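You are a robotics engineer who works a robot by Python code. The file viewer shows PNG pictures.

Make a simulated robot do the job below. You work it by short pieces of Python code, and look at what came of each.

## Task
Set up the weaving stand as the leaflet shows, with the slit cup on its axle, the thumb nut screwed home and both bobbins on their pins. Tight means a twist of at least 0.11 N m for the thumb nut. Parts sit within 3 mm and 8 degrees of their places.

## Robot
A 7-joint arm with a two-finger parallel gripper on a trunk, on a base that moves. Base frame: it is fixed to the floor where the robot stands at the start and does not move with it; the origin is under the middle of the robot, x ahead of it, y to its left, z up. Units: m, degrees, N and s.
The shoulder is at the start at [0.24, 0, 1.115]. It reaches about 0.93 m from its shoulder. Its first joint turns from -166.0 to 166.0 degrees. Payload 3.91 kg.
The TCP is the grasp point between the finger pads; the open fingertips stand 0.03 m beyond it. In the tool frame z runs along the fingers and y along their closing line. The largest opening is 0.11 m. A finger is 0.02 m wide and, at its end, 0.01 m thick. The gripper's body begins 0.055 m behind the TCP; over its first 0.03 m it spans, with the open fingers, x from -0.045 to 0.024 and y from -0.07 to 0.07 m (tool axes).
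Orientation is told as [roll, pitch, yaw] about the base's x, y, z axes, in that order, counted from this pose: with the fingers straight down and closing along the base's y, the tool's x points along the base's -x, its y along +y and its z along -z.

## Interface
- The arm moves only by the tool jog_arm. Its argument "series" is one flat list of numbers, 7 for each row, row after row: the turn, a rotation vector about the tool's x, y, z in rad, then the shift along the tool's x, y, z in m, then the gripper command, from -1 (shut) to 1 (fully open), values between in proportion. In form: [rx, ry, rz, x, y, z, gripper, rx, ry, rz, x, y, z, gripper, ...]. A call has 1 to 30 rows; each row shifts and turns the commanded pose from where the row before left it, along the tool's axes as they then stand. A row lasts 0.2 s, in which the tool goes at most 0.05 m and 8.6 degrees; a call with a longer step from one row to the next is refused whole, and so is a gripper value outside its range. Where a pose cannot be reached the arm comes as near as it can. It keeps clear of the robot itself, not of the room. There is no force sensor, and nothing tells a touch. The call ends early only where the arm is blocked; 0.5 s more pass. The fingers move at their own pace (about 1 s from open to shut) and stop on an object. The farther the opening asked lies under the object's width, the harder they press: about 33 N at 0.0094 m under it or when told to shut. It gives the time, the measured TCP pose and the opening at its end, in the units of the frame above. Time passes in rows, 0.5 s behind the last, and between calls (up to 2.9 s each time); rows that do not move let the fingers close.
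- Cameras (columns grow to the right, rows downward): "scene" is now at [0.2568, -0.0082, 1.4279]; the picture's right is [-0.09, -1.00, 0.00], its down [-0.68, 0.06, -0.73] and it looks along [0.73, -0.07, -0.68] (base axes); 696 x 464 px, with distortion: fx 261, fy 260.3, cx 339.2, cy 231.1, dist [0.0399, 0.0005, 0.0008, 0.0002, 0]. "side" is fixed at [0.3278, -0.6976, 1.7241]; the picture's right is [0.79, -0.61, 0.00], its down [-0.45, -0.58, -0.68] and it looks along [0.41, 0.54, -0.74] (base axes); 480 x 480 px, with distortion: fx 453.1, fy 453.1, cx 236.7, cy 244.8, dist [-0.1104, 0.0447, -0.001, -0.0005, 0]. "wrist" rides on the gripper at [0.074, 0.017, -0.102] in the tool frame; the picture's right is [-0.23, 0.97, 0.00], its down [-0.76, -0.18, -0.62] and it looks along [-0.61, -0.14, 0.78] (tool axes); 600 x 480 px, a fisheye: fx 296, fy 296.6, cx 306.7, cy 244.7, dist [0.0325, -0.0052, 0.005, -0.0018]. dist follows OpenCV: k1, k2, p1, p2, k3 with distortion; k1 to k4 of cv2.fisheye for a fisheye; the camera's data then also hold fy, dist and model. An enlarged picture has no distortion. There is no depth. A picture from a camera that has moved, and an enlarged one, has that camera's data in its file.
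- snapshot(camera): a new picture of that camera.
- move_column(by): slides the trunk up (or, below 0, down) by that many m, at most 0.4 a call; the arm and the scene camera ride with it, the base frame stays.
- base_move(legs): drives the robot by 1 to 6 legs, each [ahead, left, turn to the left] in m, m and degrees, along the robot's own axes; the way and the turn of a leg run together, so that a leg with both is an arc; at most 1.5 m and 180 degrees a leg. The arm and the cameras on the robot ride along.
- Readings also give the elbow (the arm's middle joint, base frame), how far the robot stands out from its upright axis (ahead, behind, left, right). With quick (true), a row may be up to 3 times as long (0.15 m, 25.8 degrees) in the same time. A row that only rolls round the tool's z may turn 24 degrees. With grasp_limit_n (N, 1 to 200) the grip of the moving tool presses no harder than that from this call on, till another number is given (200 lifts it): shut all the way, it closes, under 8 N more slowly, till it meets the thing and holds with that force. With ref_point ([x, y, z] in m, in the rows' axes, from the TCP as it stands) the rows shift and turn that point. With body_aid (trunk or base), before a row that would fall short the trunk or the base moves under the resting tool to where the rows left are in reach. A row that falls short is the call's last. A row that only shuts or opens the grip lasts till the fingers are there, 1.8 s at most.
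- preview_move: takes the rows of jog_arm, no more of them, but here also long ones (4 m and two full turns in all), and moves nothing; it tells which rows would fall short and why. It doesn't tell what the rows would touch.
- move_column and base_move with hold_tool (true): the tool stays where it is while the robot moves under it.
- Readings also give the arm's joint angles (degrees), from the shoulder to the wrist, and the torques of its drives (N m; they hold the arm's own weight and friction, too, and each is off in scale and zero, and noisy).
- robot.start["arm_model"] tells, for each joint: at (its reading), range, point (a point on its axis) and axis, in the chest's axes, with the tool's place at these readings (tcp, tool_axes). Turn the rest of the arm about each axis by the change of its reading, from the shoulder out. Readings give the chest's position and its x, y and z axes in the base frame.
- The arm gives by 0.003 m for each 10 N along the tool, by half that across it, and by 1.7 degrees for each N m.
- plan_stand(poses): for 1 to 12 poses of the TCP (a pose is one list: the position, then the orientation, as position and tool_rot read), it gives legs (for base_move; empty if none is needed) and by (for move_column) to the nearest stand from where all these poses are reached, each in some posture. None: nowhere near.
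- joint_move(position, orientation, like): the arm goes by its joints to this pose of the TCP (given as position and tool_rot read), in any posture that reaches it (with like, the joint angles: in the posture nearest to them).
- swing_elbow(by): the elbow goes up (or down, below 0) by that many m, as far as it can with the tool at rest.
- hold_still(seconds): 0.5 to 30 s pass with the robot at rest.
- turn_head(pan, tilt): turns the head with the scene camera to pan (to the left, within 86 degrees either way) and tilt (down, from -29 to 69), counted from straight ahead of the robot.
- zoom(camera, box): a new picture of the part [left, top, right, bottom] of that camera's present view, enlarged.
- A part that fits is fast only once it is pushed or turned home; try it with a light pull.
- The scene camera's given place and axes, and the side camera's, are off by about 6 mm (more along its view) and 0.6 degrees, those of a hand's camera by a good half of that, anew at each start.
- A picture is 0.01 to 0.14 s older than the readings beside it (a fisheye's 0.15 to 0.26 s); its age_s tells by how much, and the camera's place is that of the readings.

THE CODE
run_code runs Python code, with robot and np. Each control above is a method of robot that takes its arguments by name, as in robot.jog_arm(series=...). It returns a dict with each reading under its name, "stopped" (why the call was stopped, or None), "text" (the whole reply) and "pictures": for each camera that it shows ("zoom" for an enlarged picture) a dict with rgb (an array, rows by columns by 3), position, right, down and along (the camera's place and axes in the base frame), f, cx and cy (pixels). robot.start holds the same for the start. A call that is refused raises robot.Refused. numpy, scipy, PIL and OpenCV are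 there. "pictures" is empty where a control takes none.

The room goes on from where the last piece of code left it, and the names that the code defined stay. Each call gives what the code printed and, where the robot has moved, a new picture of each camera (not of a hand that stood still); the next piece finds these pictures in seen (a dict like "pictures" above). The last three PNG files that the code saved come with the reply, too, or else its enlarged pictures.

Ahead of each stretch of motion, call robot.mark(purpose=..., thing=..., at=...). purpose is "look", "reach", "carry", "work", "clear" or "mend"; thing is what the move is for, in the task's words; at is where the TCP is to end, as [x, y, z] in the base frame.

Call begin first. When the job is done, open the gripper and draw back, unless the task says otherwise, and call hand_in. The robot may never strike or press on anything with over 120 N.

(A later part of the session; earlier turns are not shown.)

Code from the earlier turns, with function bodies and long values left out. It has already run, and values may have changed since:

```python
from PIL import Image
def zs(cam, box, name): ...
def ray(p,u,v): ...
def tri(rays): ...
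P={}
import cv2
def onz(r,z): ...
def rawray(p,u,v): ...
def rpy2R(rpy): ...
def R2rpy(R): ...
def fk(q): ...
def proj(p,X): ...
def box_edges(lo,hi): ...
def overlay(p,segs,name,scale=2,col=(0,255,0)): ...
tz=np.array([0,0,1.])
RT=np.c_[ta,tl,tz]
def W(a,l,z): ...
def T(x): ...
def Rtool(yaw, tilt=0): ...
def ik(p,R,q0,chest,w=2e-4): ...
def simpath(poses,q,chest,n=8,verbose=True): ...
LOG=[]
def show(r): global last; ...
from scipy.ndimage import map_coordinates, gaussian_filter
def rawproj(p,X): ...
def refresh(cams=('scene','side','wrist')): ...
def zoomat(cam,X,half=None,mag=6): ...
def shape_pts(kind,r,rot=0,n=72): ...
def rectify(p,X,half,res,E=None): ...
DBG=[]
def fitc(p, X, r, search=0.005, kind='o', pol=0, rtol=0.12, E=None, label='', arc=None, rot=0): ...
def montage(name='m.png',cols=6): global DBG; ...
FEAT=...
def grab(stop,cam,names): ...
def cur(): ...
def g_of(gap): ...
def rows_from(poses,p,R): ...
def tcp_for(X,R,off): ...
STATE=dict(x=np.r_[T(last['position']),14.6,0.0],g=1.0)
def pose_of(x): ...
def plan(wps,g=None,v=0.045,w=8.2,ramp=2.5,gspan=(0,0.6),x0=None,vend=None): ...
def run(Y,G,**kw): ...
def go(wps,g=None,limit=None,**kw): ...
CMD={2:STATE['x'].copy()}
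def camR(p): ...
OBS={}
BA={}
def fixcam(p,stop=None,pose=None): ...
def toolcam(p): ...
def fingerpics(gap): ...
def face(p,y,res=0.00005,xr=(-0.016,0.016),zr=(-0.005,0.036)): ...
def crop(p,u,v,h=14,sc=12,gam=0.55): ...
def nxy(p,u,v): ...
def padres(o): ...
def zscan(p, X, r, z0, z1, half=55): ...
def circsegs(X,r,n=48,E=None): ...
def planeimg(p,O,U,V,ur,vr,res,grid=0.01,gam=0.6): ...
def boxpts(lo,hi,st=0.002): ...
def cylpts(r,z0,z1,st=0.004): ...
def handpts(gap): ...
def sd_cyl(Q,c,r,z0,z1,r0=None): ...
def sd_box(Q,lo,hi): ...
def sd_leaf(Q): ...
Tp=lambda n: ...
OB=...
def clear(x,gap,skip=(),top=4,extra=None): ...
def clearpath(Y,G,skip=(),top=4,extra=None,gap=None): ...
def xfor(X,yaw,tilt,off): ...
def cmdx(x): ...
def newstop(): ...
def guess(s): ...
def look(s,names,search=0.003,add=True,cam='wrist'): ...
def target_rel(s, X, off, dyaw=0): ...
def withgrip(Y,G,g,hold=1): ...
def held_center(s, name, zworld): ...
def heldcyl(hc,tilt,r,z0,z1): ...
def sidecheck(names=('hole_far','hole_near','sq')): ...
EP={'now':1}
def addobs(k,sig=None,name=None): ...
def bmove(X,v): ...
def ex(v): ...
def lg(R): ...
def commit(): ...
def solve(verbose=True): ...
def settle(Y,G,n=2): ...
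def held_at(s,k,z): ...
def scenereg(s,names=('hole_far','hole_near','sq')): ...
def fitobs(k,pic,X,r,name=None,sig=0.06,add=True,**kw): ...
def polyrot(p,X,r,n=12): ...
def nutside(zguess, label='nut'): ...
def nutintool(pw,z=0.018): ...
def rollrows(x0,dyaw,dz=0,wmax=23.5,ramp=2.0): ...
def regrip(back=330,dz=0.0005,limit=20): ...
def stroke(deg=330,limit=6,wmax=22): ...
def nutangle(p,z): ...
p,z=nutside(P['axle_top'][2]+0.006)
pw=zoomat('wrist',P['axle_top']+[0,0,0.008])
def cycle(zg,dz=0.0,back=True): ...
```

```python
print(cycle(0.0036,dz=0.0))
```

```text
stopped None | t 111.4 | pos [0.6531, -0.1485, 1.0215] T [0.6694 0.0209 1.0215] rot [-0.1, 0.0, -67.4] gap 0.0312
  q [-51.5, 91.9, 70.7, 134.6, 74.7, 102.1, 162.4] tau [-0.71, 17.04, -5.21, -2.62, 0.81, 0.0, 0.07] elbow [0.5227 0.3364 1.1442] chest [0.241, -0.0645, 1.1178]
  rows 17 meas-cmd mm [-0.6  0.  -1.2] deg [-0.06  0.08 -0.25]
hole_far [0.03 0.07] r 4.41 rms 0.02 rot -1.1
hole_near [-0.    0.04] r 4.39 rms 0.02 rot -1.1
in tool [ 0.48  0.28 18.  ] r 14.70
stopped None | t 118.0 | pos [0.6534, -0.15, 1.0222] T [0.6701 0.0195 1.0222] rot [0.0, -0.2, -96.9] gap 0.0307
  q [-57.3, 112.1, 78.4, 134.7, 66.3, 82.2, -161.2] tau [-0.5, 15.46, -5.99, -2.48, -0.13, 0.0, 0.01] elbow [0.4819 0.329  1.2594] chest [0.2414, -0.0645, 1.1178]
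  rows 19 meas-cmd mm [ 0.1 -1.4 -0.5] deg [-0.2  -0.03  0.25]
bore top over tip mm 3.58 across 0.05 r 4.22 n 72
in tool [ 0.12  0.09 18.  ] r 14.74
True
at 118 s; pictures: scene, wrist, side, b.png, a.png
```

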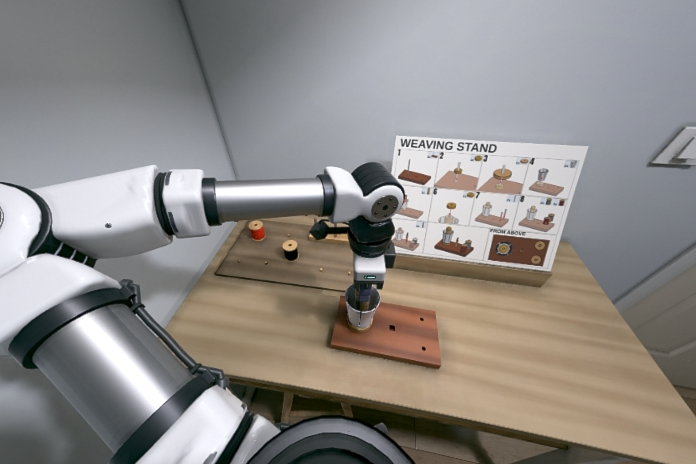

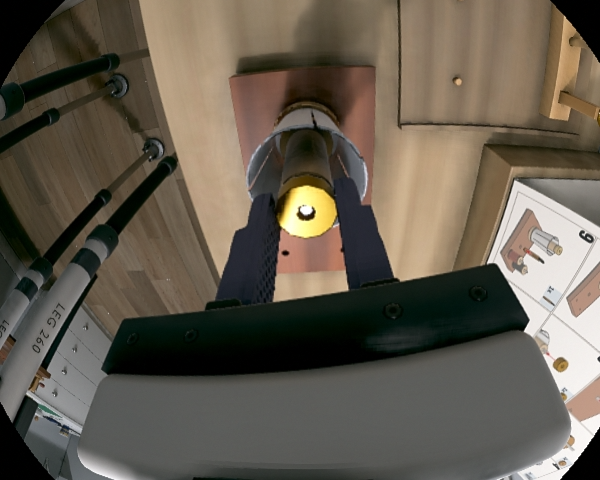

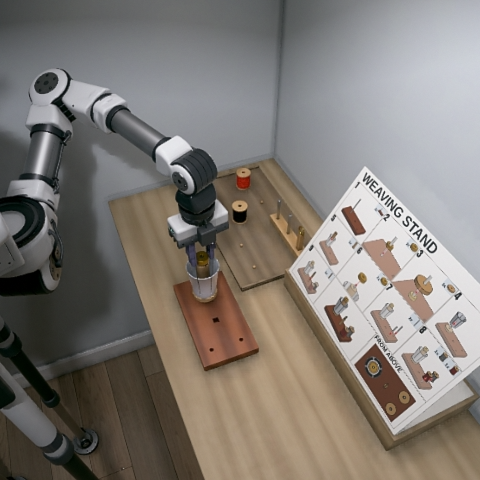

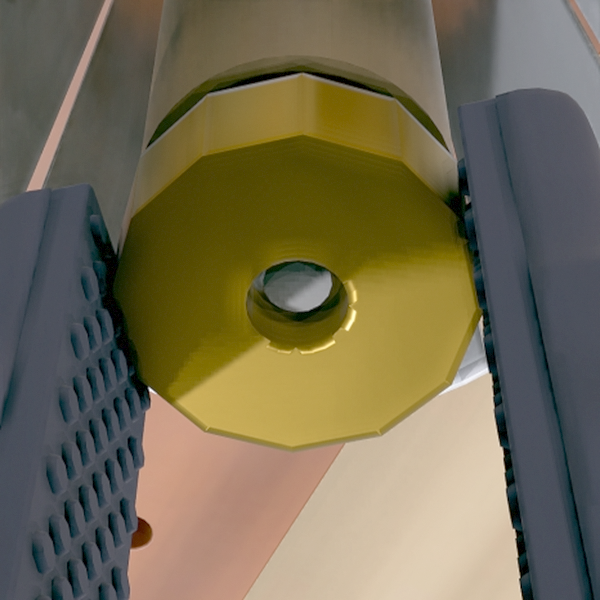

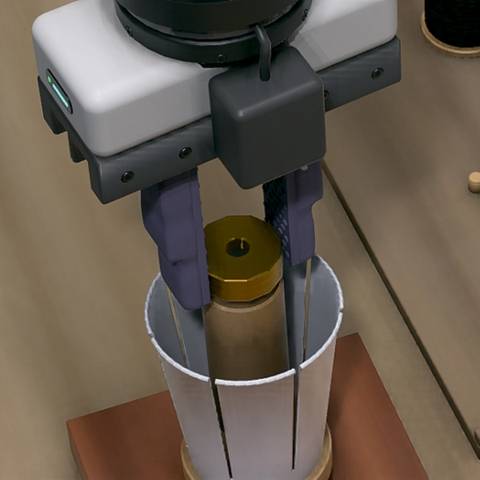

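```python
def nutrel():
    X=np.array([0,0,0.0185]);p=zoomat('wrist',P['axle_top']+[0,0,0.004]);q=toolcam(p)
    f=fitc(q,X,0.0149,search=0.002,pol=0,rtol=0.02,E=np.eye(3),arc=(180,130));DBG.clear()
    im=gaussian_filter(q['rgb'].astype(float).sum(2),1.0);t=np.radians(np.arange(120,240,1.));rr=np.linspace(0.0138,0.0168,90);E=[]
    for a in t:
        u=proj(q,f['X']+np.outer(rr,[np.cos(a),np.sin(a),0]));E.append(rr[np.abs(np.gradient(map_coordinates(im,[u[:,1],u[:,0]],order=1))).argmax()])
    E=np.array(E);c=((E-E.mean())*np.exp(12j*t)).mean();return p,(np.degrees(np.angle(c))/12)%30
def step(deg,limit=6,wmax=22):
    Y=rollrows(STATE['x'].copy(),-deg,-0.00125*deg/360,wmax=wmax,ramp=1.5);G=np.full(len(Y),-1.)
    p,R=pose_of(STATE['x']);r=robot.jog_arm(series=rows_from([pose_of(y)+(-1.,) for y in Y],p,R),grasp_limit_n=limit);STATE['x']=Y[-1].copy()
    global last;last=r;LOG.append({k:v for k,v in r.items() if k!='pictures'})
    lag=np.degrees(lg(cur()[1]@pose_of(STATE['x'])[1].T))[2]
    f=fitc(fixcam(zoomat('side',P['hole_near'])),P['hole_near'],0.0044,search=0.005,pol=1,rtol=0.03);DBG.clear();sh=np.linalg.norm(f['X']-P['hole_near'])
    print('yaw %.1f'%STATE['x'][3],'J7',r['joint angles'][6],'tau7',r['joint torques'][6],'gap',r['finger_gap'],'lag %.2f'%lag,'board %.2f'%(sh*1e3),r['stopped'])
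    return r['joint torques'][6]<0.13 and r['finger_gap']<0.0315 and sh<0.0006 and not r['stopped']
for deg in(165,55,55,55):
    if not step(deg): break
refresh();p,a=nutrel();print(a);Image.fromarray((255*(p['rgb']/255.)**0.6).astype(np.uint8)).save('b.png')
```

```text
yaw 112.4 J7 -1.6 tau7 0.07 gap 0.0308 lag -0.15 board 0.10 None
yaw 57.4 J7 53.4 tau7 -0.06 gap 0.0314 lag 0.05 board 0.17 None
yaw 2.4 J7 108.6 tau7 0.16 gap 0.0317 lag -0.15 board 0.18 None
28.522924664935992
at 124 s; pictures: scene, wrist, side, b.png
```

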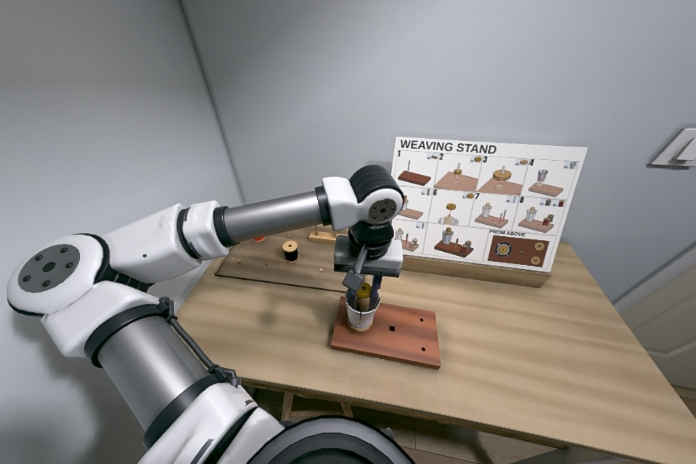

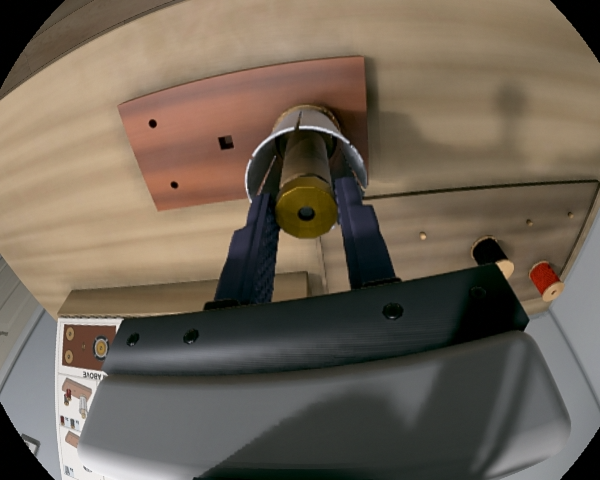

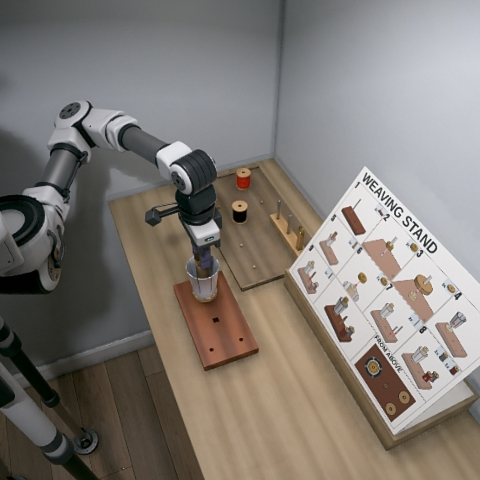

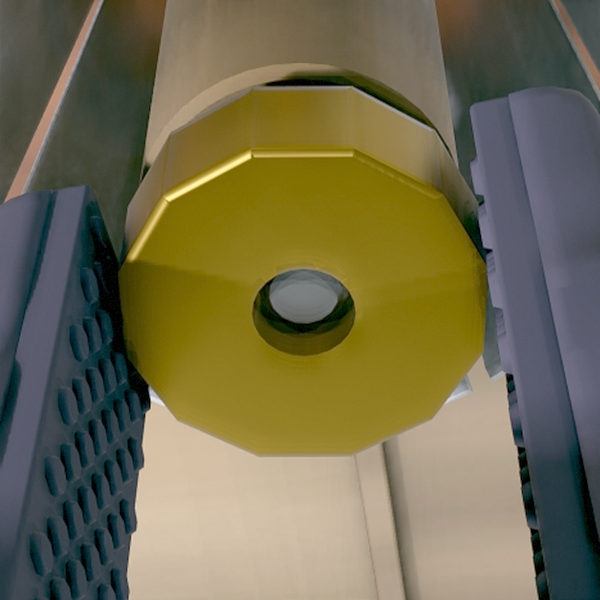

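```python
def taus(n=3):
    v=[]
    for i in range(n):
        r=robot.hold_still(seconds=0.5);v.append(r['joint torques'][6])
    global last;last=r;LOG.append({k:x for k,x in r.items() if k!='pictures'})
    print('tau7',v,'mean',round(np.mean(v),3),'gap',r['finger_gap']);return v
z7=[l['joint torques'][6] for l in LOG[:34]];print('free zero',np.mean(z7),np.std(z7))
def nutworld():
    p,a=nutrel();return p,a
step(15,limit=6,wmax=8)
step(5,limit=9,wmax=3);taus(2)
refresh();p,a=nutrel();print('vertex angle in tool',a);Image.fromarray((255*(p['rgb']/255.)**0.6).astype(np.uint8)).save('b.png')
p2=zoomat('scene',P['axle_top']);Image.fromarray(p2['rgb']).save('a.png');sc=sidecheck();DBG.clear()
```

```text
free zero 0.01852941176470588 0.04222714160216476
yaw -12.6 J7 122.7 tau7 0.15 gap 0.0313 lag 0.25 board 0.18 None
yaw -17.6 J7 128.1 tau7 0.25 gap 0.0318 lag 0.35 board 0.18 None
tau7 [0.22, 0.12] mean 0.17 gap 0.0313
vertex angle in tool 5.538581306268306
hole_far [-0.07  0.14] r 4.41 rms 0.02 rot -1.1
hole_near [-0.08  0.16] r 4.40 rms 0.03 rot -1.1
sq [0.1 0. ] r 6.48 rms 0.05 rot -1.0
at 127 s; pictures: scene, wrist, side, b.png, a.png
```

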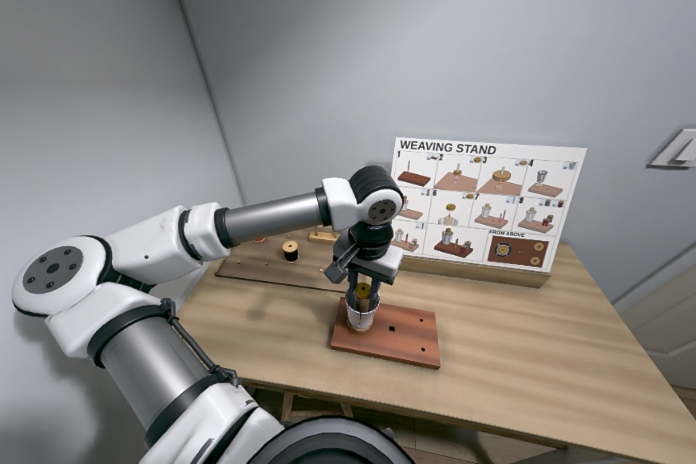

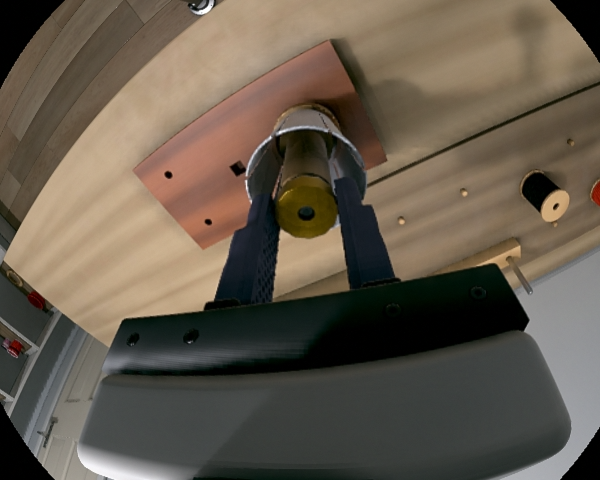

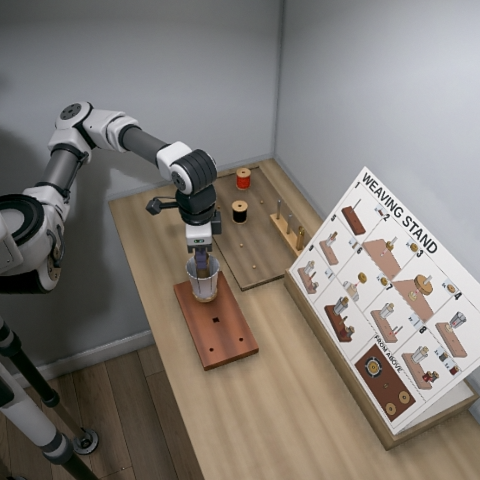

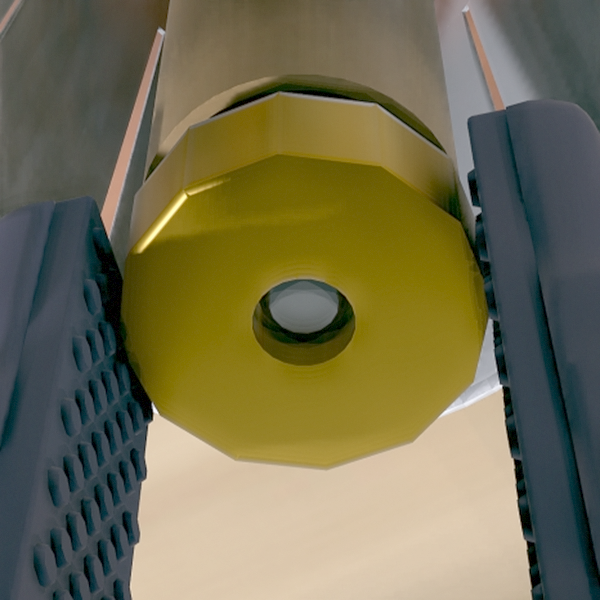

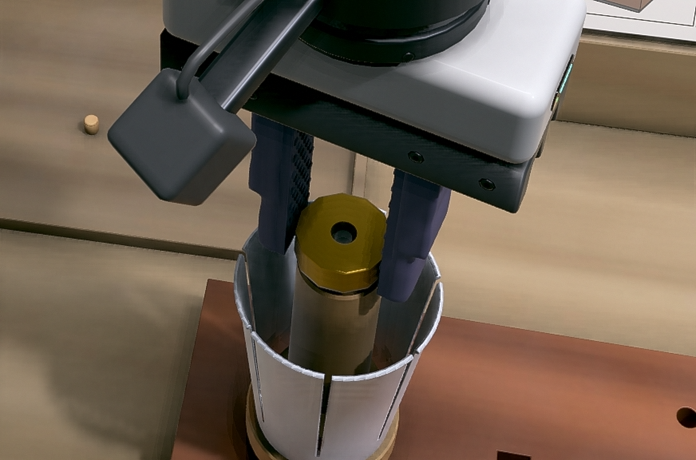

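```python
step(3,limit=14,wmax=2);v=taus(2)
refresh();p,a=nutrel();print('vertex angle in tool',a);sc=sidecheck();DBG.clear()
p2=zoomat('scene',P['axle_top']-[0,0,0.03]);Image.fromarray(p2['rgb']).save('a.png')
p=zoomat('side',W(0.943,0.09,0.9));Image.fromarray(p['rgb']).save('b.png')
```

```text
yaw -20.6 J7 130.8 tau7 0.29 gap 0.0316 lag 0.55 board 0.19 None
tau7 [0.24, 0.28] mean 0.26 gap 0.0316
vertex angle in tool 2.7113692180128646
hole_far [-0.07  0.14] r 4.41 rms 0.02 rot -1.1
hole_near [-0.09  0.16] r 4.40 rms 0.03 rot -1.1
sq [0.1 0. ] r 6.47 rms 0.03 rot -1.0
at 129 s; pictures: scene, wrist, side, a.png, b.png
```

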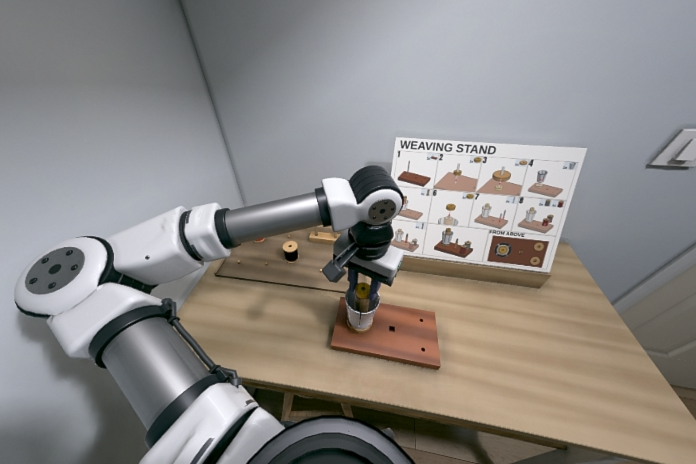

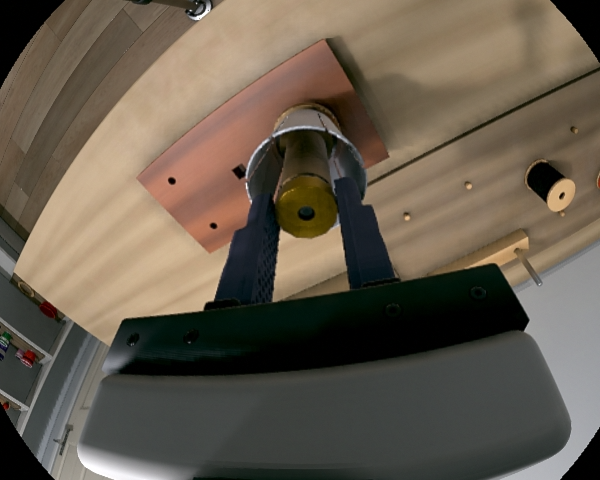

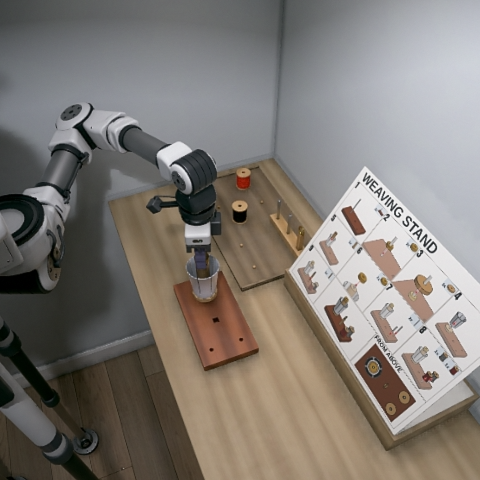

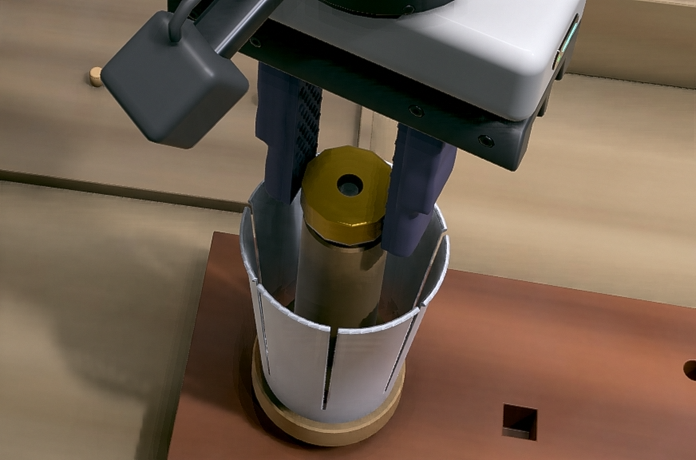

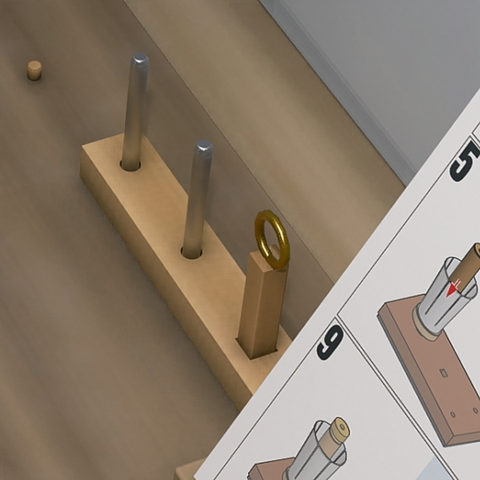

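```python
dd=[RT.T@(np.array(l['position'])-W(*STATE['x'][:3])-BA['cmd'][:3]) for l in LOG[-6:]];print(np.round(np.array(dd)*1e3,1))
STATE['x'][:3]+=np.array([-0.0004,0,-0.002])
EP['now']=2
OB['nut2']=lambda Q:sd_cyl(Q,Tp('axle_top'),0.0162,0.98,1.003)
OFF_P=np.array([0,0,0.008])
xp=cmdx(xfor(P['pin1_top'],90,0,OFF_P));x0=STATE['x'].copy();print(clear(xfor(P['pin1_top'],90,0,OFF_P),0.024))
robot.mark(purpose='clear',thing='thumb nut',at=list(W(*(x0[:3]+[0.0,0.0,0.04]))))
r=run(x0[None],[g_of(0.044)],grasp_limit_n=20)
Y,G=plan([x0+[0,0,0.022,0,0],x0+[0.04,0.022,0.038,20,0],xp+[-0.045,-0.025,0.068,-18,0],xp+[0,0,0.034,0,0]],g_of(0.024),gspan=(0.3,0.7),vend=(0.01,0.014))
print(len(Y),clearpath(Y,G,top=6))
robot.mark(purpose='reach',thing='bobbin pin',at=list(W(*xp[:3])))
r=run(*settle(Y,G,3));s=newstop();FEAT['pin1_top']=FEAT['pin2_top']=('o',0.0025,0)
look(s,['pin1_top','pin2_top'],search=0.002,add=False);montage()
Image.fromarray(zoomat('wrist',P['pin1_top']-[0,0,0.03])['rgb']).save('a.png')
ps=zoomat('side',P['axle_top']-[0,0,0.055]);p2=zoomat('scene',P['axle_top']-[0,0,0.05]);Image.fromarray(np.hstack([ps['rgb'][:460],p2['rgb'][:460]])).save('b.png')
_=nutside(P['axle_top'][2]+0.003);DBG.clear()
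```

```text
[[ 0.3 -0.7 -2.9]
 [ 0.2 -0.5 -2.8]
 [ 0.3 -0.6 -2.8]
 [ 0.4 -0.6 -2.8]
 [ 0.5 -0.6 -2.8]
 [ 0.5 -0.6 -2.8]]
[(6.7, 'fingers', 'pin1'), (45.2, 'fingers', 'holder'), (47.2, 'fingers', 'pin2'), (60.4, 'fingers', 'black')]
stopped None | t 129.3 | pos [0.6548, -0.1499, 1.0199] T [0.6714 0.02   1.0199] rot [-0.2, 0.0, -35.4] gap 0.0446
  q [-53.1, 95.8, 73.3, 135.0, 73.9, 97.4, 131.4] tau [-0.4, 16.43, -5.81, -1.63, -0.09, 0.09, 0.11] elbow [0.5124 0.3409 1.1682] chest [0.2402, -0.0649, 1.1228]
  rows 1 meas-cmd mm [ 1.8 -0.9  0.3] deg [-0.19  0.07 -0.25]
17 [(5.5, 'fingers', 'nut2'), (14.4, 'fingers', 'pin1'), (18.0, 'fingers', 'sleeve2'), (18.2, 'fingers', 'axle'), (32.5, 'fingers', 'cup'), (45.8, 'fingers', 'pin2')]
stopped None | t 133.5 | pos [0.956, -0.0596, 0.9763] T [0.9402 0.1833 0.9763] rot [-0.2, 0.0, 75.6] gap 0.0243
  q [-37.4, 102.0, 95.8, 74.0, 76.9, 87.7, 68.8] tau [-0.95, 28.73, -6.86, -0.96, -0.12, 0.02, -0.03] elbow [0.5876 0.2818 1.1863] chest [0.241, -0.0644, 1.1146]
  rows 20 meas-cmd mm [0.4 0.5 1.1] deg [ 0.   -0.2   0.25]
(34, 'wrist', 'pin1_top') d mm [0.09 0.8 ] r 2.52 rms 0.04 n 62
(34, 'wrist', 'pin2_top') d mm [-0.56  0.18] r 2.53 rms 0.03 n 55
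bore top over tip mm 2.78 across 0.07 r 4.57 n 64
at 133 s; pictures: scene, wrist, side, m.png, a.png, b.png
```

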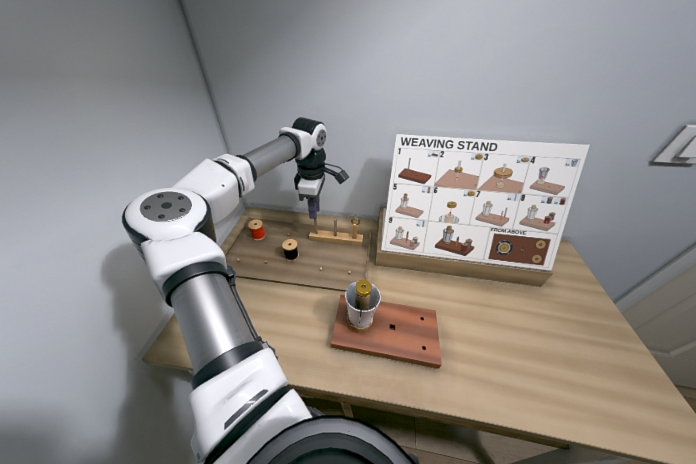

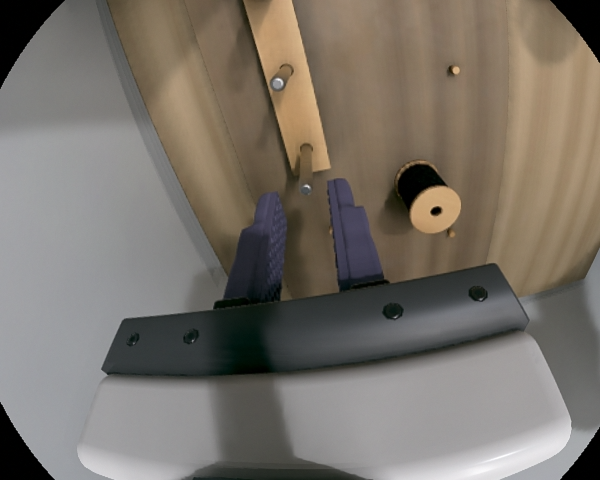

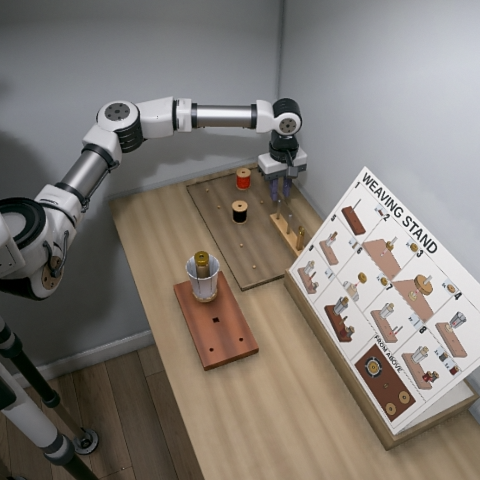

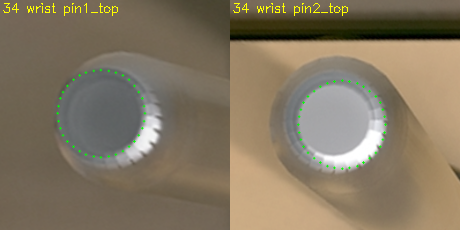

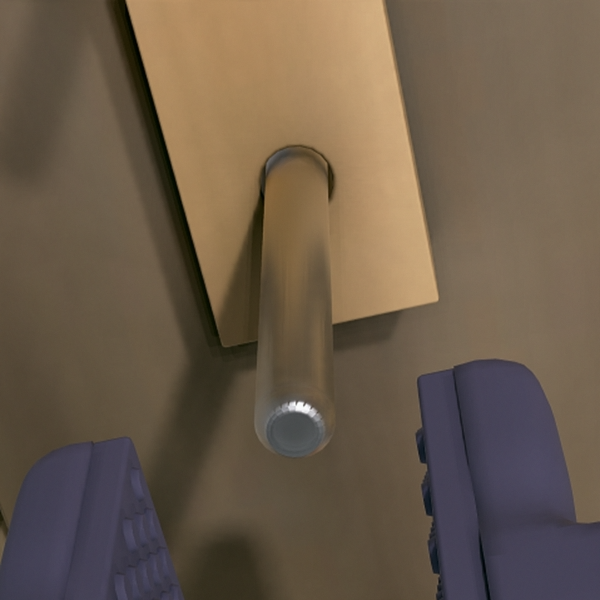

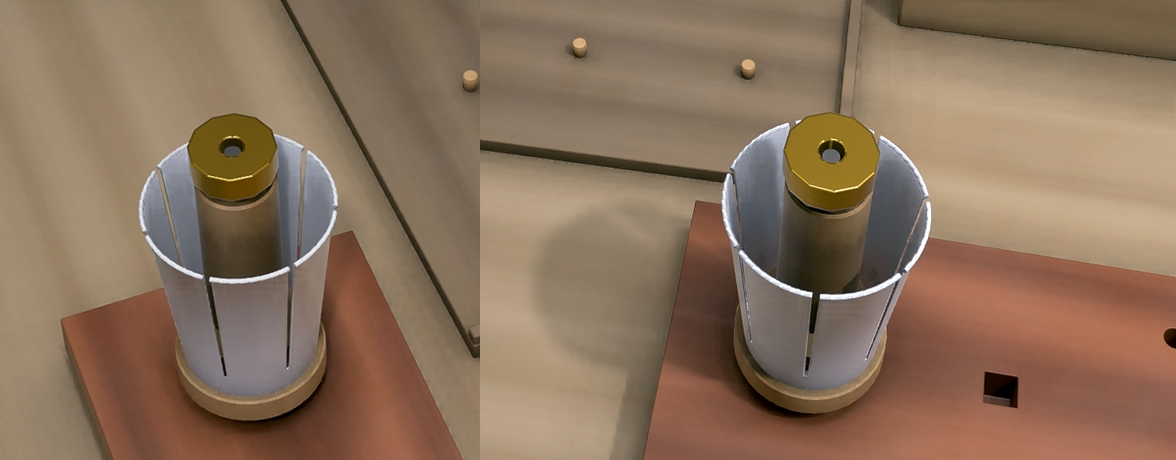

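```python
look(34,['black_top'],search=0.003);look(34,['hole_far','hole_near','sq'],cam='side');scenereg(34)
addobs((34,'wrist','pin1_top'),0.15);addobs((34,'wrist','pin2_top'),0.2)
e=solve(False);DBG.clear();print(T(P['pin1_top']),T(P['pin2_top']),T(P['hole_far']),T(P['hole_near']),T(P['sq']))
xt=target_rel(34,P['pin1_top'],OFF_P);print(np.round(xt-CMD[34],4))
Y,G=plan([xt],v=0.014);Y,G=withgrip(Y,G,-1.0,hold=2)
r=run(Y,G,grasp_limit_n=20);s=newstop()
look(s,['black_top','pin2_top'],search=0.002);e=solve(False)
k=(s,'wrist','pinheld');f=fitobs(k,zoomat('wrist',P['pin1_top']),P['pin1_top'],0.0025,add=False,rtol=0.05)
hp=held_at(s,k,P['pin1_top'][2]);print(hp);montage();Image.fromarray(zoomat('wrist',P['pin1_top']-[0,0,0.03])['rgb']).save('a.png')
```

```text
(34, 'wrist', 'black_top') d mm [-0.25  0.72] r 21.00 rms 0.05 n 65
(34, 'side', 'hole_far') d mm [-0.08  0.14] r 4.41 rms 0.03 n 72
(34, 'side', 'hole_near') d mm [-0.09  0.16] r 4.40 rms 0.03 n 72
(34, 'side', 'sq') d mm [0.09 0.02] r 6.48 rms 0.03 n 72
(34, 'scene', 'hole_far') [-0.05  0.1 ] r 4.36 n 72
(34, 'scene', 'hole_near') [-0.04  0.13] r 4.38 n 72
(34, 'scene', 'sq') [0.04 0.08] r 6.46 n 72
cost 159.1 dof 556 board [ 0.08  0.07 -0.1 ] worst [(('wrist', 'pin2_top'), [-0.11, 0.27]), (('wrist', 'pin1_top'), [0.01, -0.1]), (('side', 'sq'), [-0.07, -0.04]), (('side', 'hole_far'), [0.04, 0.05])]
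[0.9406 0.1822 0.9341] [0.9406 0.1219 0.9343] [ 0.7013 -0.1224  0.8661] [ 0.6334 -0.1208  0.866 ] [ 0.6689 -0.0547  0.866 ]
[ 0.0003 -0.0002 -0.0338  0.      0.    ]
stopped None | t 135.9 | pos [0.9552, -0.0604, 0.9418] T [0.9396 0.1823 0.9418] rot [-0.2, 0.0, 75.6] gap 0.0067
  q [-37.3, 99.6, 97.6, 74.6, 78.8, 85.1, 68.4] tau [-0.68, 27.68, -6.86, -1.25, -0.13, 0.0, 0.08] elbow [0.5943 0.2844 1.1702] chest [0.2411, -0.0645, 1.1146]
  rows 8 meas-cmd mm [-0.5 -0.3  0.5] deg [ 0.   -0.2   0.25]
(35, 'wrist', 'black_top') d mm [ 0.19 -0.71] r 20.89 rms 0.06 n 65
(35, 'wrist', 'pin2_top') d mm [-0.03 -0.38] r 2.53 rms 0.04 n 55
cost 167.7 dof 572 board [ 0.08  0.07 -0.1 ] worst [(('wrist', 'pin2_top'), [-0.08, 0.08]), (('wrist', 'black_top'), [0.06, -0.02])]
(35, 'wrist', 'pinheld') d mm [-0.89 -0.04] r 2.66 rms 0.03 n 47
[0.00037202 0.00029291 0.00821629]
at 136 s; pictures: scene, wrist, side, m.png, a.png
```

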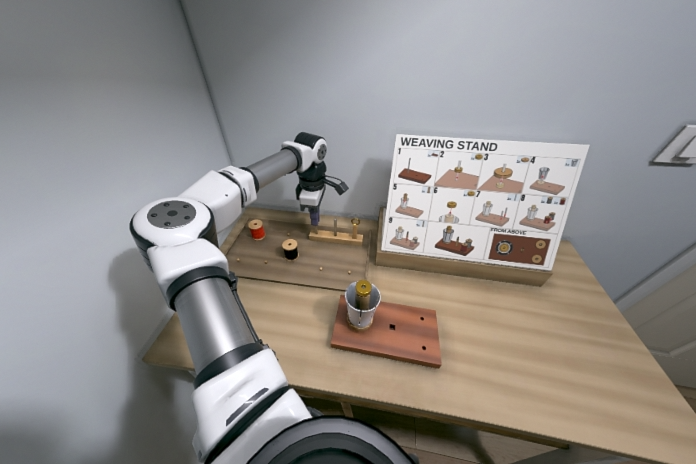

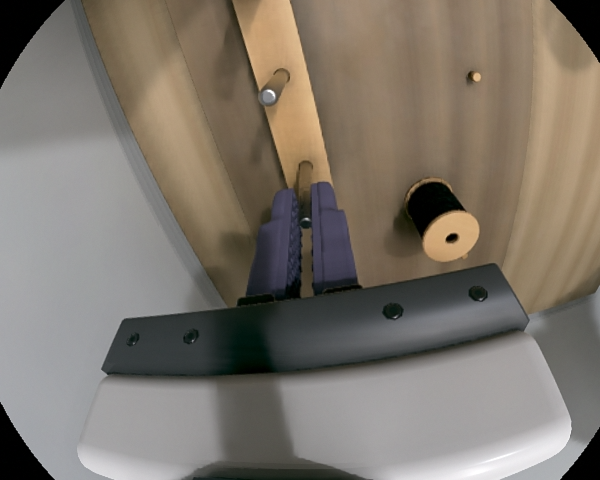

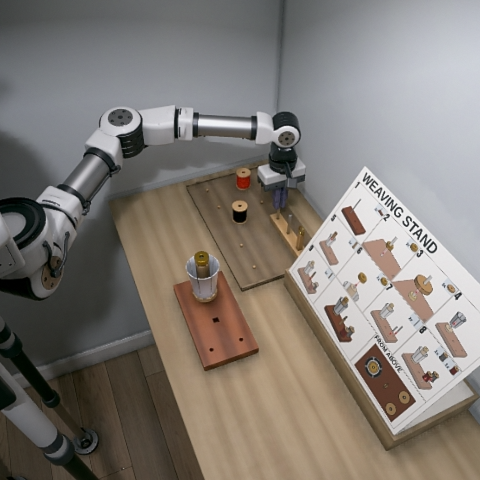

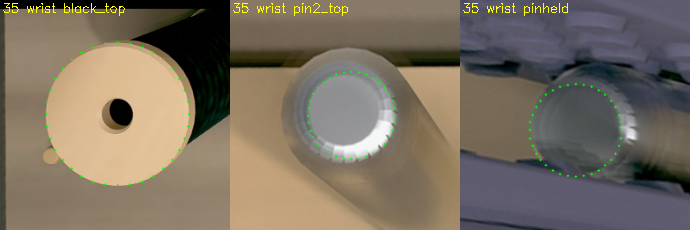

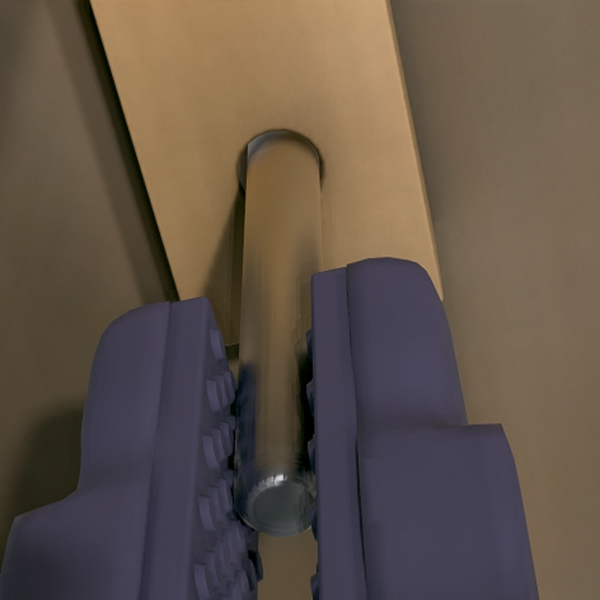

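```python
del OB['pin1'];LP=0.086;TRAY=P['disc_top'][2]-0.0115;BOARD=P['sq'][2]
x0=STATE['x'].copy();htip=np.array([0.0002,0,0.0082+LP])
xa=cmdx(xfor(P['hole_far']+[0,0,0.006],90,0,htip))
Y,G=plan([x0+[0,0,0.03,0,0],x0+[-0.012,-0.004,0.058,0,0],[0.80,0.04,1.012,90,0],xa+[0.018,0.028,0.026,0,0],xa],vend=(0.01,0.012))
Y0,G0=plan([x0+[0,0,0.03,0,0]],v=0.012)
Y=np.vstack([x0+[0,0,0.006,0,0],Y]);G=np.r_[-1,G]
print(len(Y),np.round(Y[:5,:3]-x0[:3],4),clearpath(Y[3:],G[3:],extra=heldcyl(htip,0,0.004,0,0.06),gap=0.007,top=6))
robot.mark(purpose='carry',thing='bobbin pin',at=list(W(*xa[:3])-[0,0,0.026]))
r=run(*settle(Y,G,3));s=newstop()
look(s,['hole_far','hole_near'],search=0.003)
pw=zoomat('wrist',P['hole_far']+[0,0,0.02]);Image.fromarray(pw['rgb']).save('a.png')
ps=zoomat('side',P['hole_far']+[0,0,0.03]);p2=zoomat('scene',P['hole_far']+[0,0,0.03]);Image.fromarray(np.hstack([ps['rgb'][:460],p2['rgb'][:460]])).save('b.png');montage()
```

```text
15 [[ 0.      0.      0.006 ]
 [ 0.      0.      0.0139]
 [-0.0032 -0.001   0.0447]
 [-0.0336 -0.0187  0.0632]
 [-0.0643 -0.0492  0.0673]] [(5.0, 'held', 'board'), (22.1, 'held', 'tray'), (46.1, 'held', 'holder'), (46.2, 'fingers', 'cup'), (47.5, 'held', 'pin2'), (55.2, 'fingers', 'pin2')]
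stopped None | t 139.6 | pos [0.6468, -0.2963, 0.9657] T [ 0.7006 -0.1237  0.9657] rot [-0.2, 0.0, 75.6] gap 0.0067
  q [-27.3, 109.2, 90.5, 126.3, 74.8, 78.4, 7.1] tau [-1.25, 17.15, -6.51, -2.12, -0.12, -0.04, 0.1] elbow [0.6206 0.2246 1.2326] chest [0.241, -0.0641, 1.1157]
  rows 18 meas-cmd mm [ 0.1 -1.9  0.5] deg [ 0.   -0.2   0.27]
(36, 'wrist', 'hole_far') d mm [-0.39 -0.32] r 4.55 rms 0.03 n 44
(36, 'wrist', 'hole_near') d mm [-0.53 -0.7 ] r 4.40 rms 0.04 n 72
at 140 s; pictures: scene, wrist, side, a.png, b.png, m.png
```

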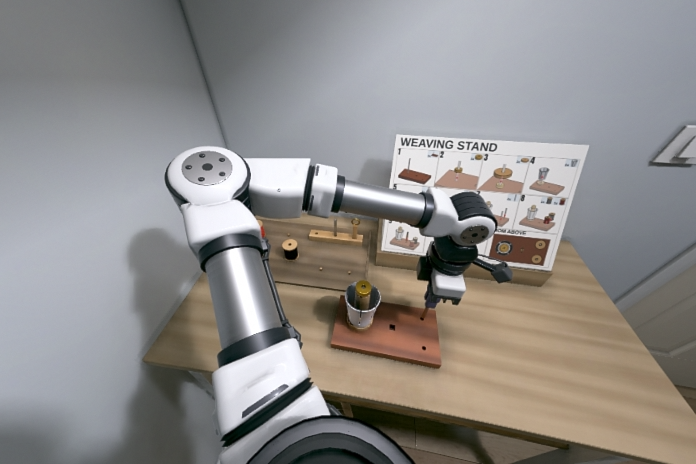

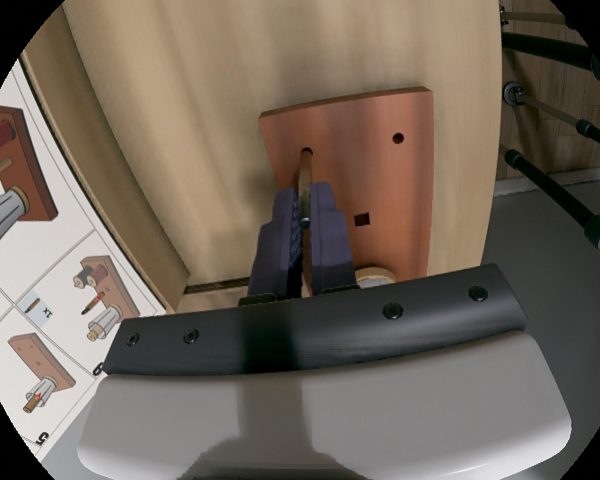

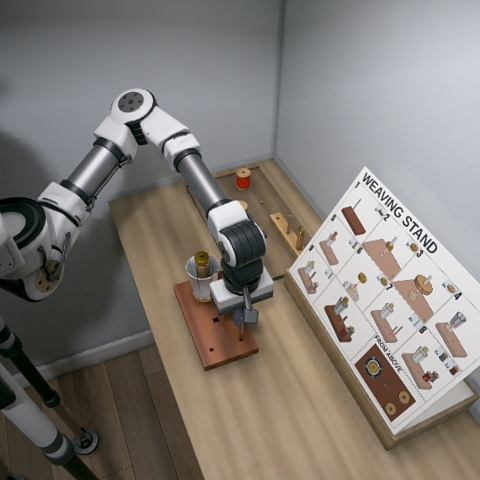

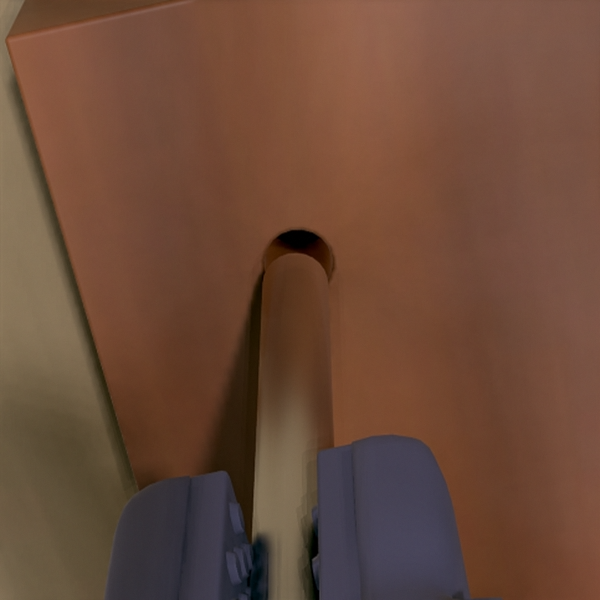

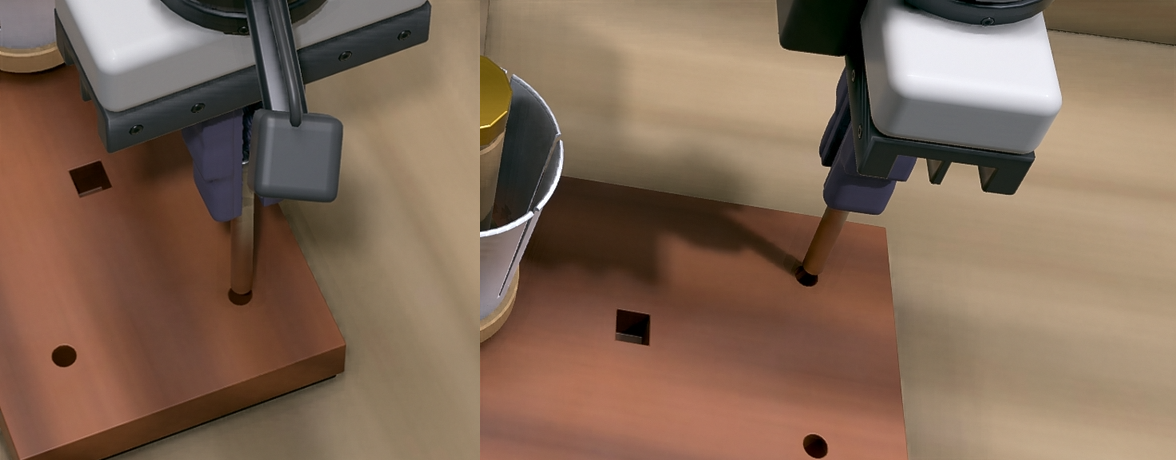

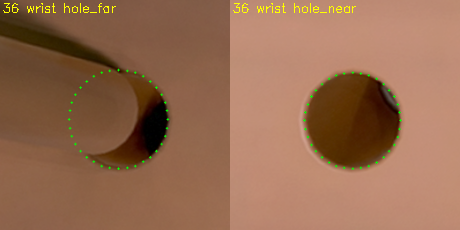

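```python
def strip(q,X,z0,z1,r,half=0.007,res=0.00005,win=0.0018):
    v=(np.array(q['position'])-X)[:2];v/=np.linalg.norm(v);n=np.array([-v[1],v[0],0])
    us=np.arange(-half,half,res);zz=np.arange(z1,z0,-res*4);A,B=np.meshgrid(us,zz)
    Q=X*[1,1,0]+A.reshape(-1,1)*n+B.reshape(-1,1)*tz
    u=proj(q,Q).astype(np.float32).reshape(A.shape+(2,));im=cv2.remap(q['rgb'],u[...,0],u[...,1],cv2.INTER_CUBIC).astype(float)
    return im,us,zz,n
def pinfit(views,X,zr,r=0.004,name='m.png',shift=0.0018):
    rowsA=[];rowsb=[];ims=[]
    for q,(za,zb) in zip(views,zr):
        im,us,zz,n=strip(q,X,X[2]-0.012,X[2]+0.07,r)
        g=np.linalg.norm(gaussian_filter(im,(8,1.5,0),order=(0,1,0)),axis=2);g=np.sqrt(g)
        m=np.where((zz>X[2]+za)&(zz<X[2]+zb))[0][::3];best=(-1,)
        for w in r*np.array([0.97,1,1.03]):
            for c0 in np.arange(-shift,shift,0.00005):
                for c1 in np.arange(-shift,shift,0.00005):
                    if abs(c1-c0)>0.0015: continue
                    c=c0+(c1-c0)*(zz[m]-X[2]-za)/(zb-za);i1=np.round((c-w-us[0])/0.00005).astype(int);i2=np.round((c+w-us[0])/0.00005).astype(int)
                    sc_=g[m,i1].mean()+g[m,i2].mean()
                    if sc_>best[0]: best=(sc_,c0,c1,w)
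        _,c0,c1,w=best;nt=(RT.T@n)[:2];print('n',np.round(nt,2),'offset low %.2f high %.2f w %.2f'%(c0*1e3,c1*1e3,w*1e3))
        for c,z in((c0,za),(c1,zb)): rowsA.append(np.r_[nt,nt*z]);rowsb.append(c)
        d8=np.clip(255*(np.clip(im,0,255)/200)**0.7,0,255).astype(np.uint8)
        for i in m[::2]:
            c=c0+(c1-c0)*(zz[i]-X[2]-za)/(zb-za)
            for e_ in(c-w,c+w): d8[i,int(round((e_-us[0])/0.00005))]=(0,255,0)
        d8[np.argmin(abs(zz-X[2])),::3]=(255,255,0);ims.append(d8)
    sol,*_=np.linalg.lstsq(np.array(rowsA),np.array(rowsb),rcond=None)
    print('axis at hole mm',np.round(sol[:2]*1e3,2),'lean deg',np.round(np.degrees(sol[2:]),2),'res',np.round((np.array(rowsA)@sol-rowsb)*1e3,2))
    Image.fromarray(cv2.resize(np.hstack(ims),None,fx=1.4,fy=1.4)).save(name);return sol
OBS.pop((36,'wrist','hole_far'));look(36,['sq'],search=0.003);look(36,['hole_near'],cam='side');scenereg(36,('hole_near','sq'));e=solve(False);DBG.clear()
sol=pinfit([fixcam(pw,36),fixcam(ps),fixcam(p2,36)],P['hole_far'],[(0.014,0.05),(0.012,0.045),(0.012,0.04)])
p_,R_=BA[('tcp',36)];print('by grip',np.round(RT.T@(p_+R_@htip-P['hole_far'])*1e3,2),np.round(RT.T@(p_+R_@np.array([0.0003,0,0.008])-P['hole_far'])*1e3,2))
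```

```text
(36, 'wrist', 'sq') d mm [-0.63 -0.54] r 6.43 rms 0.03 n 61
(36, 'side', 'hole_near') d mm [-0.03  0.  ] r 4.40 rms 0.02 n 72
(36, 'scene', 'hole_near') [-0.05  0.  ] r 4.39 n 72
(36, 'scene', 'sq') [-0.05  0.03] r 6.43 n 72
cost 171.9 dof 594 board [ 0.05  0.08 -0.09] worst [(('wrist', 'sq'), [-0.01, -0.02]), (('side', 'hole_near'), [0.02, -0.0]), (('wrist', 'hole_near'), [0.01, 0.01]), (('scene', 'sq'), [0.0, 0.0])]
n [ 0.97 -0.23] offset low 0.30 high 0.25 w 4.00
n [ 0.91 -0.4 ] offset low 0.25 high 0.30 w 4.00
n [-0.4  -0.92] offset low 0.45 high 0.60 w 3.88
axis at hole mm [ 0.13 -0.46] lean deg [-0.08 -0.3 ] res [-0.07 -0.03  0.06  0.04 -0.01 -0.01]
by grip [ 0.28 -0.3   5.33] [-1.000e-02 -4.900e-01  9.153e+01]
at 140 s; pictures: m.png
```

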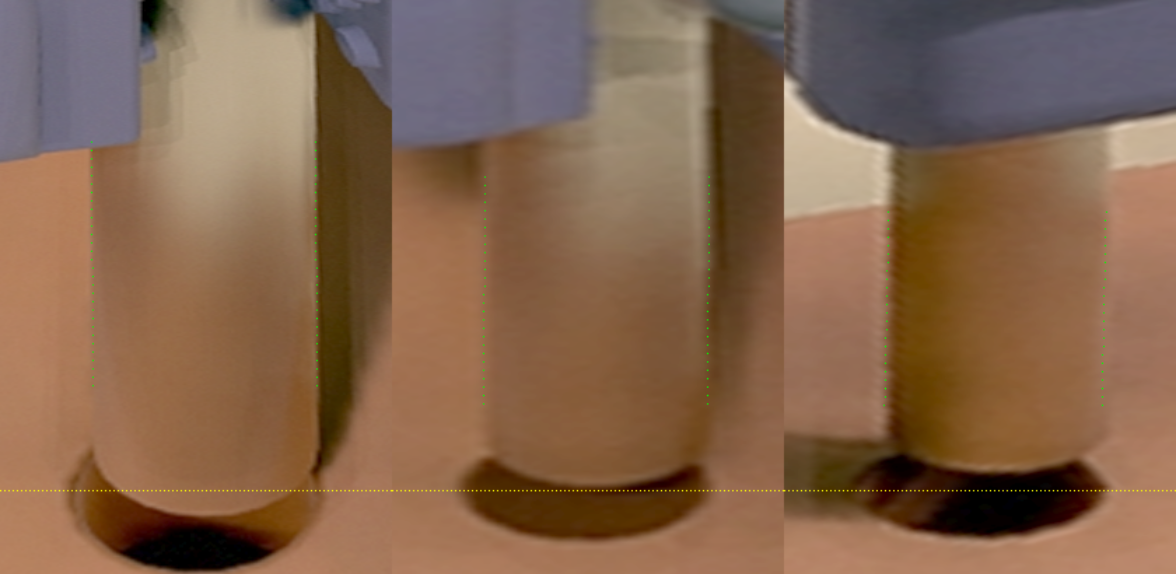

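```python
def pinstate(s,hole):
    look(s,[n for n in('hole_far','hole_near','sq') if n not in FILLED],search=0.003);e=solve(False);p_,R_=BA[('tcp',s)]
    pw=zoomat('wrist',p_+R_@np.array([0,0,0.008]));f=fitc(toolcam(pw),np.array([0,0,0.0082]),0.0025,search=0.003,E=np.eye(3),rtol=0.05,label='top in tool')
    print('tcp over hole',np.round(RT.T@(p_-P[hole])*1e3,2),'pin top in tool',np.round(f['X']*1e3,2));montage()
    ps=zoomat('side',P[hole]+[0,0,0.03]);p2=zoomat('scene',P[hole]+[0,0,0.03]);Image.fromarray(np.hstack([ps['rgb'][:460],p2['rgb'][:460]])).save('b.png')
FILLED={'hole_far'}
x0=STATE['x'].copy();d=np.array([-0.0001,0.00035])
Y=np.array([x0+[d[0],d[1],-z,0,0] for z in(0.002,0.0045,0.0075,0.012,0.017,0.0215,0.0245,0.0265)]);G=np.full(len(Y),-1.)
r=run(*settle(Y,G,3));s=newstop();pinstate(s,'hole_far')
```

```text
stopped None | t 141.9 | pos [0.6457, -0.2944, 0.9401] T [ 0.6991 -0.1221  0.9401] rot [-0.3, 0.0, 75.5] gap 0.0067
  q [-26.7, 107.0, 93.3, 127.0, 78.3, 77.3, 6.0] tau [-0.73, 17.48, -5.79, -1.35, -0.14, -0.03, 0.0] elbow [0.6307 0.2232 1.2174] chest [0.2414, -0.0648, 1.1149]
  rows 11 meas-cmd mm [-1.3 -0.7  1.4] deg [ 0.   -0.3   0.17]
(37, 'wrist', 'hole_near') d mm [-0.44 -0.76] r 4.33 rms 0.04 n 67
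(37, 'wrist', 'sq') d mm [-0.79 -1.22] r 6.39 rms 0.03 n 71
cost 178.5 dof 610 board [ 0.04  0.09 -0.07] worst [(('wrist', 'sq'), [-0.03, 0.02]), (('wrist', 'hole_near'), [0.02, -0.01])]
tcp over hole [-0.67  0.51 75.12] pin top in tool [ 0.3  -0.11  8.2 ]
at 142 s; pictures: scene, wrist, side, m.png, b.png
```

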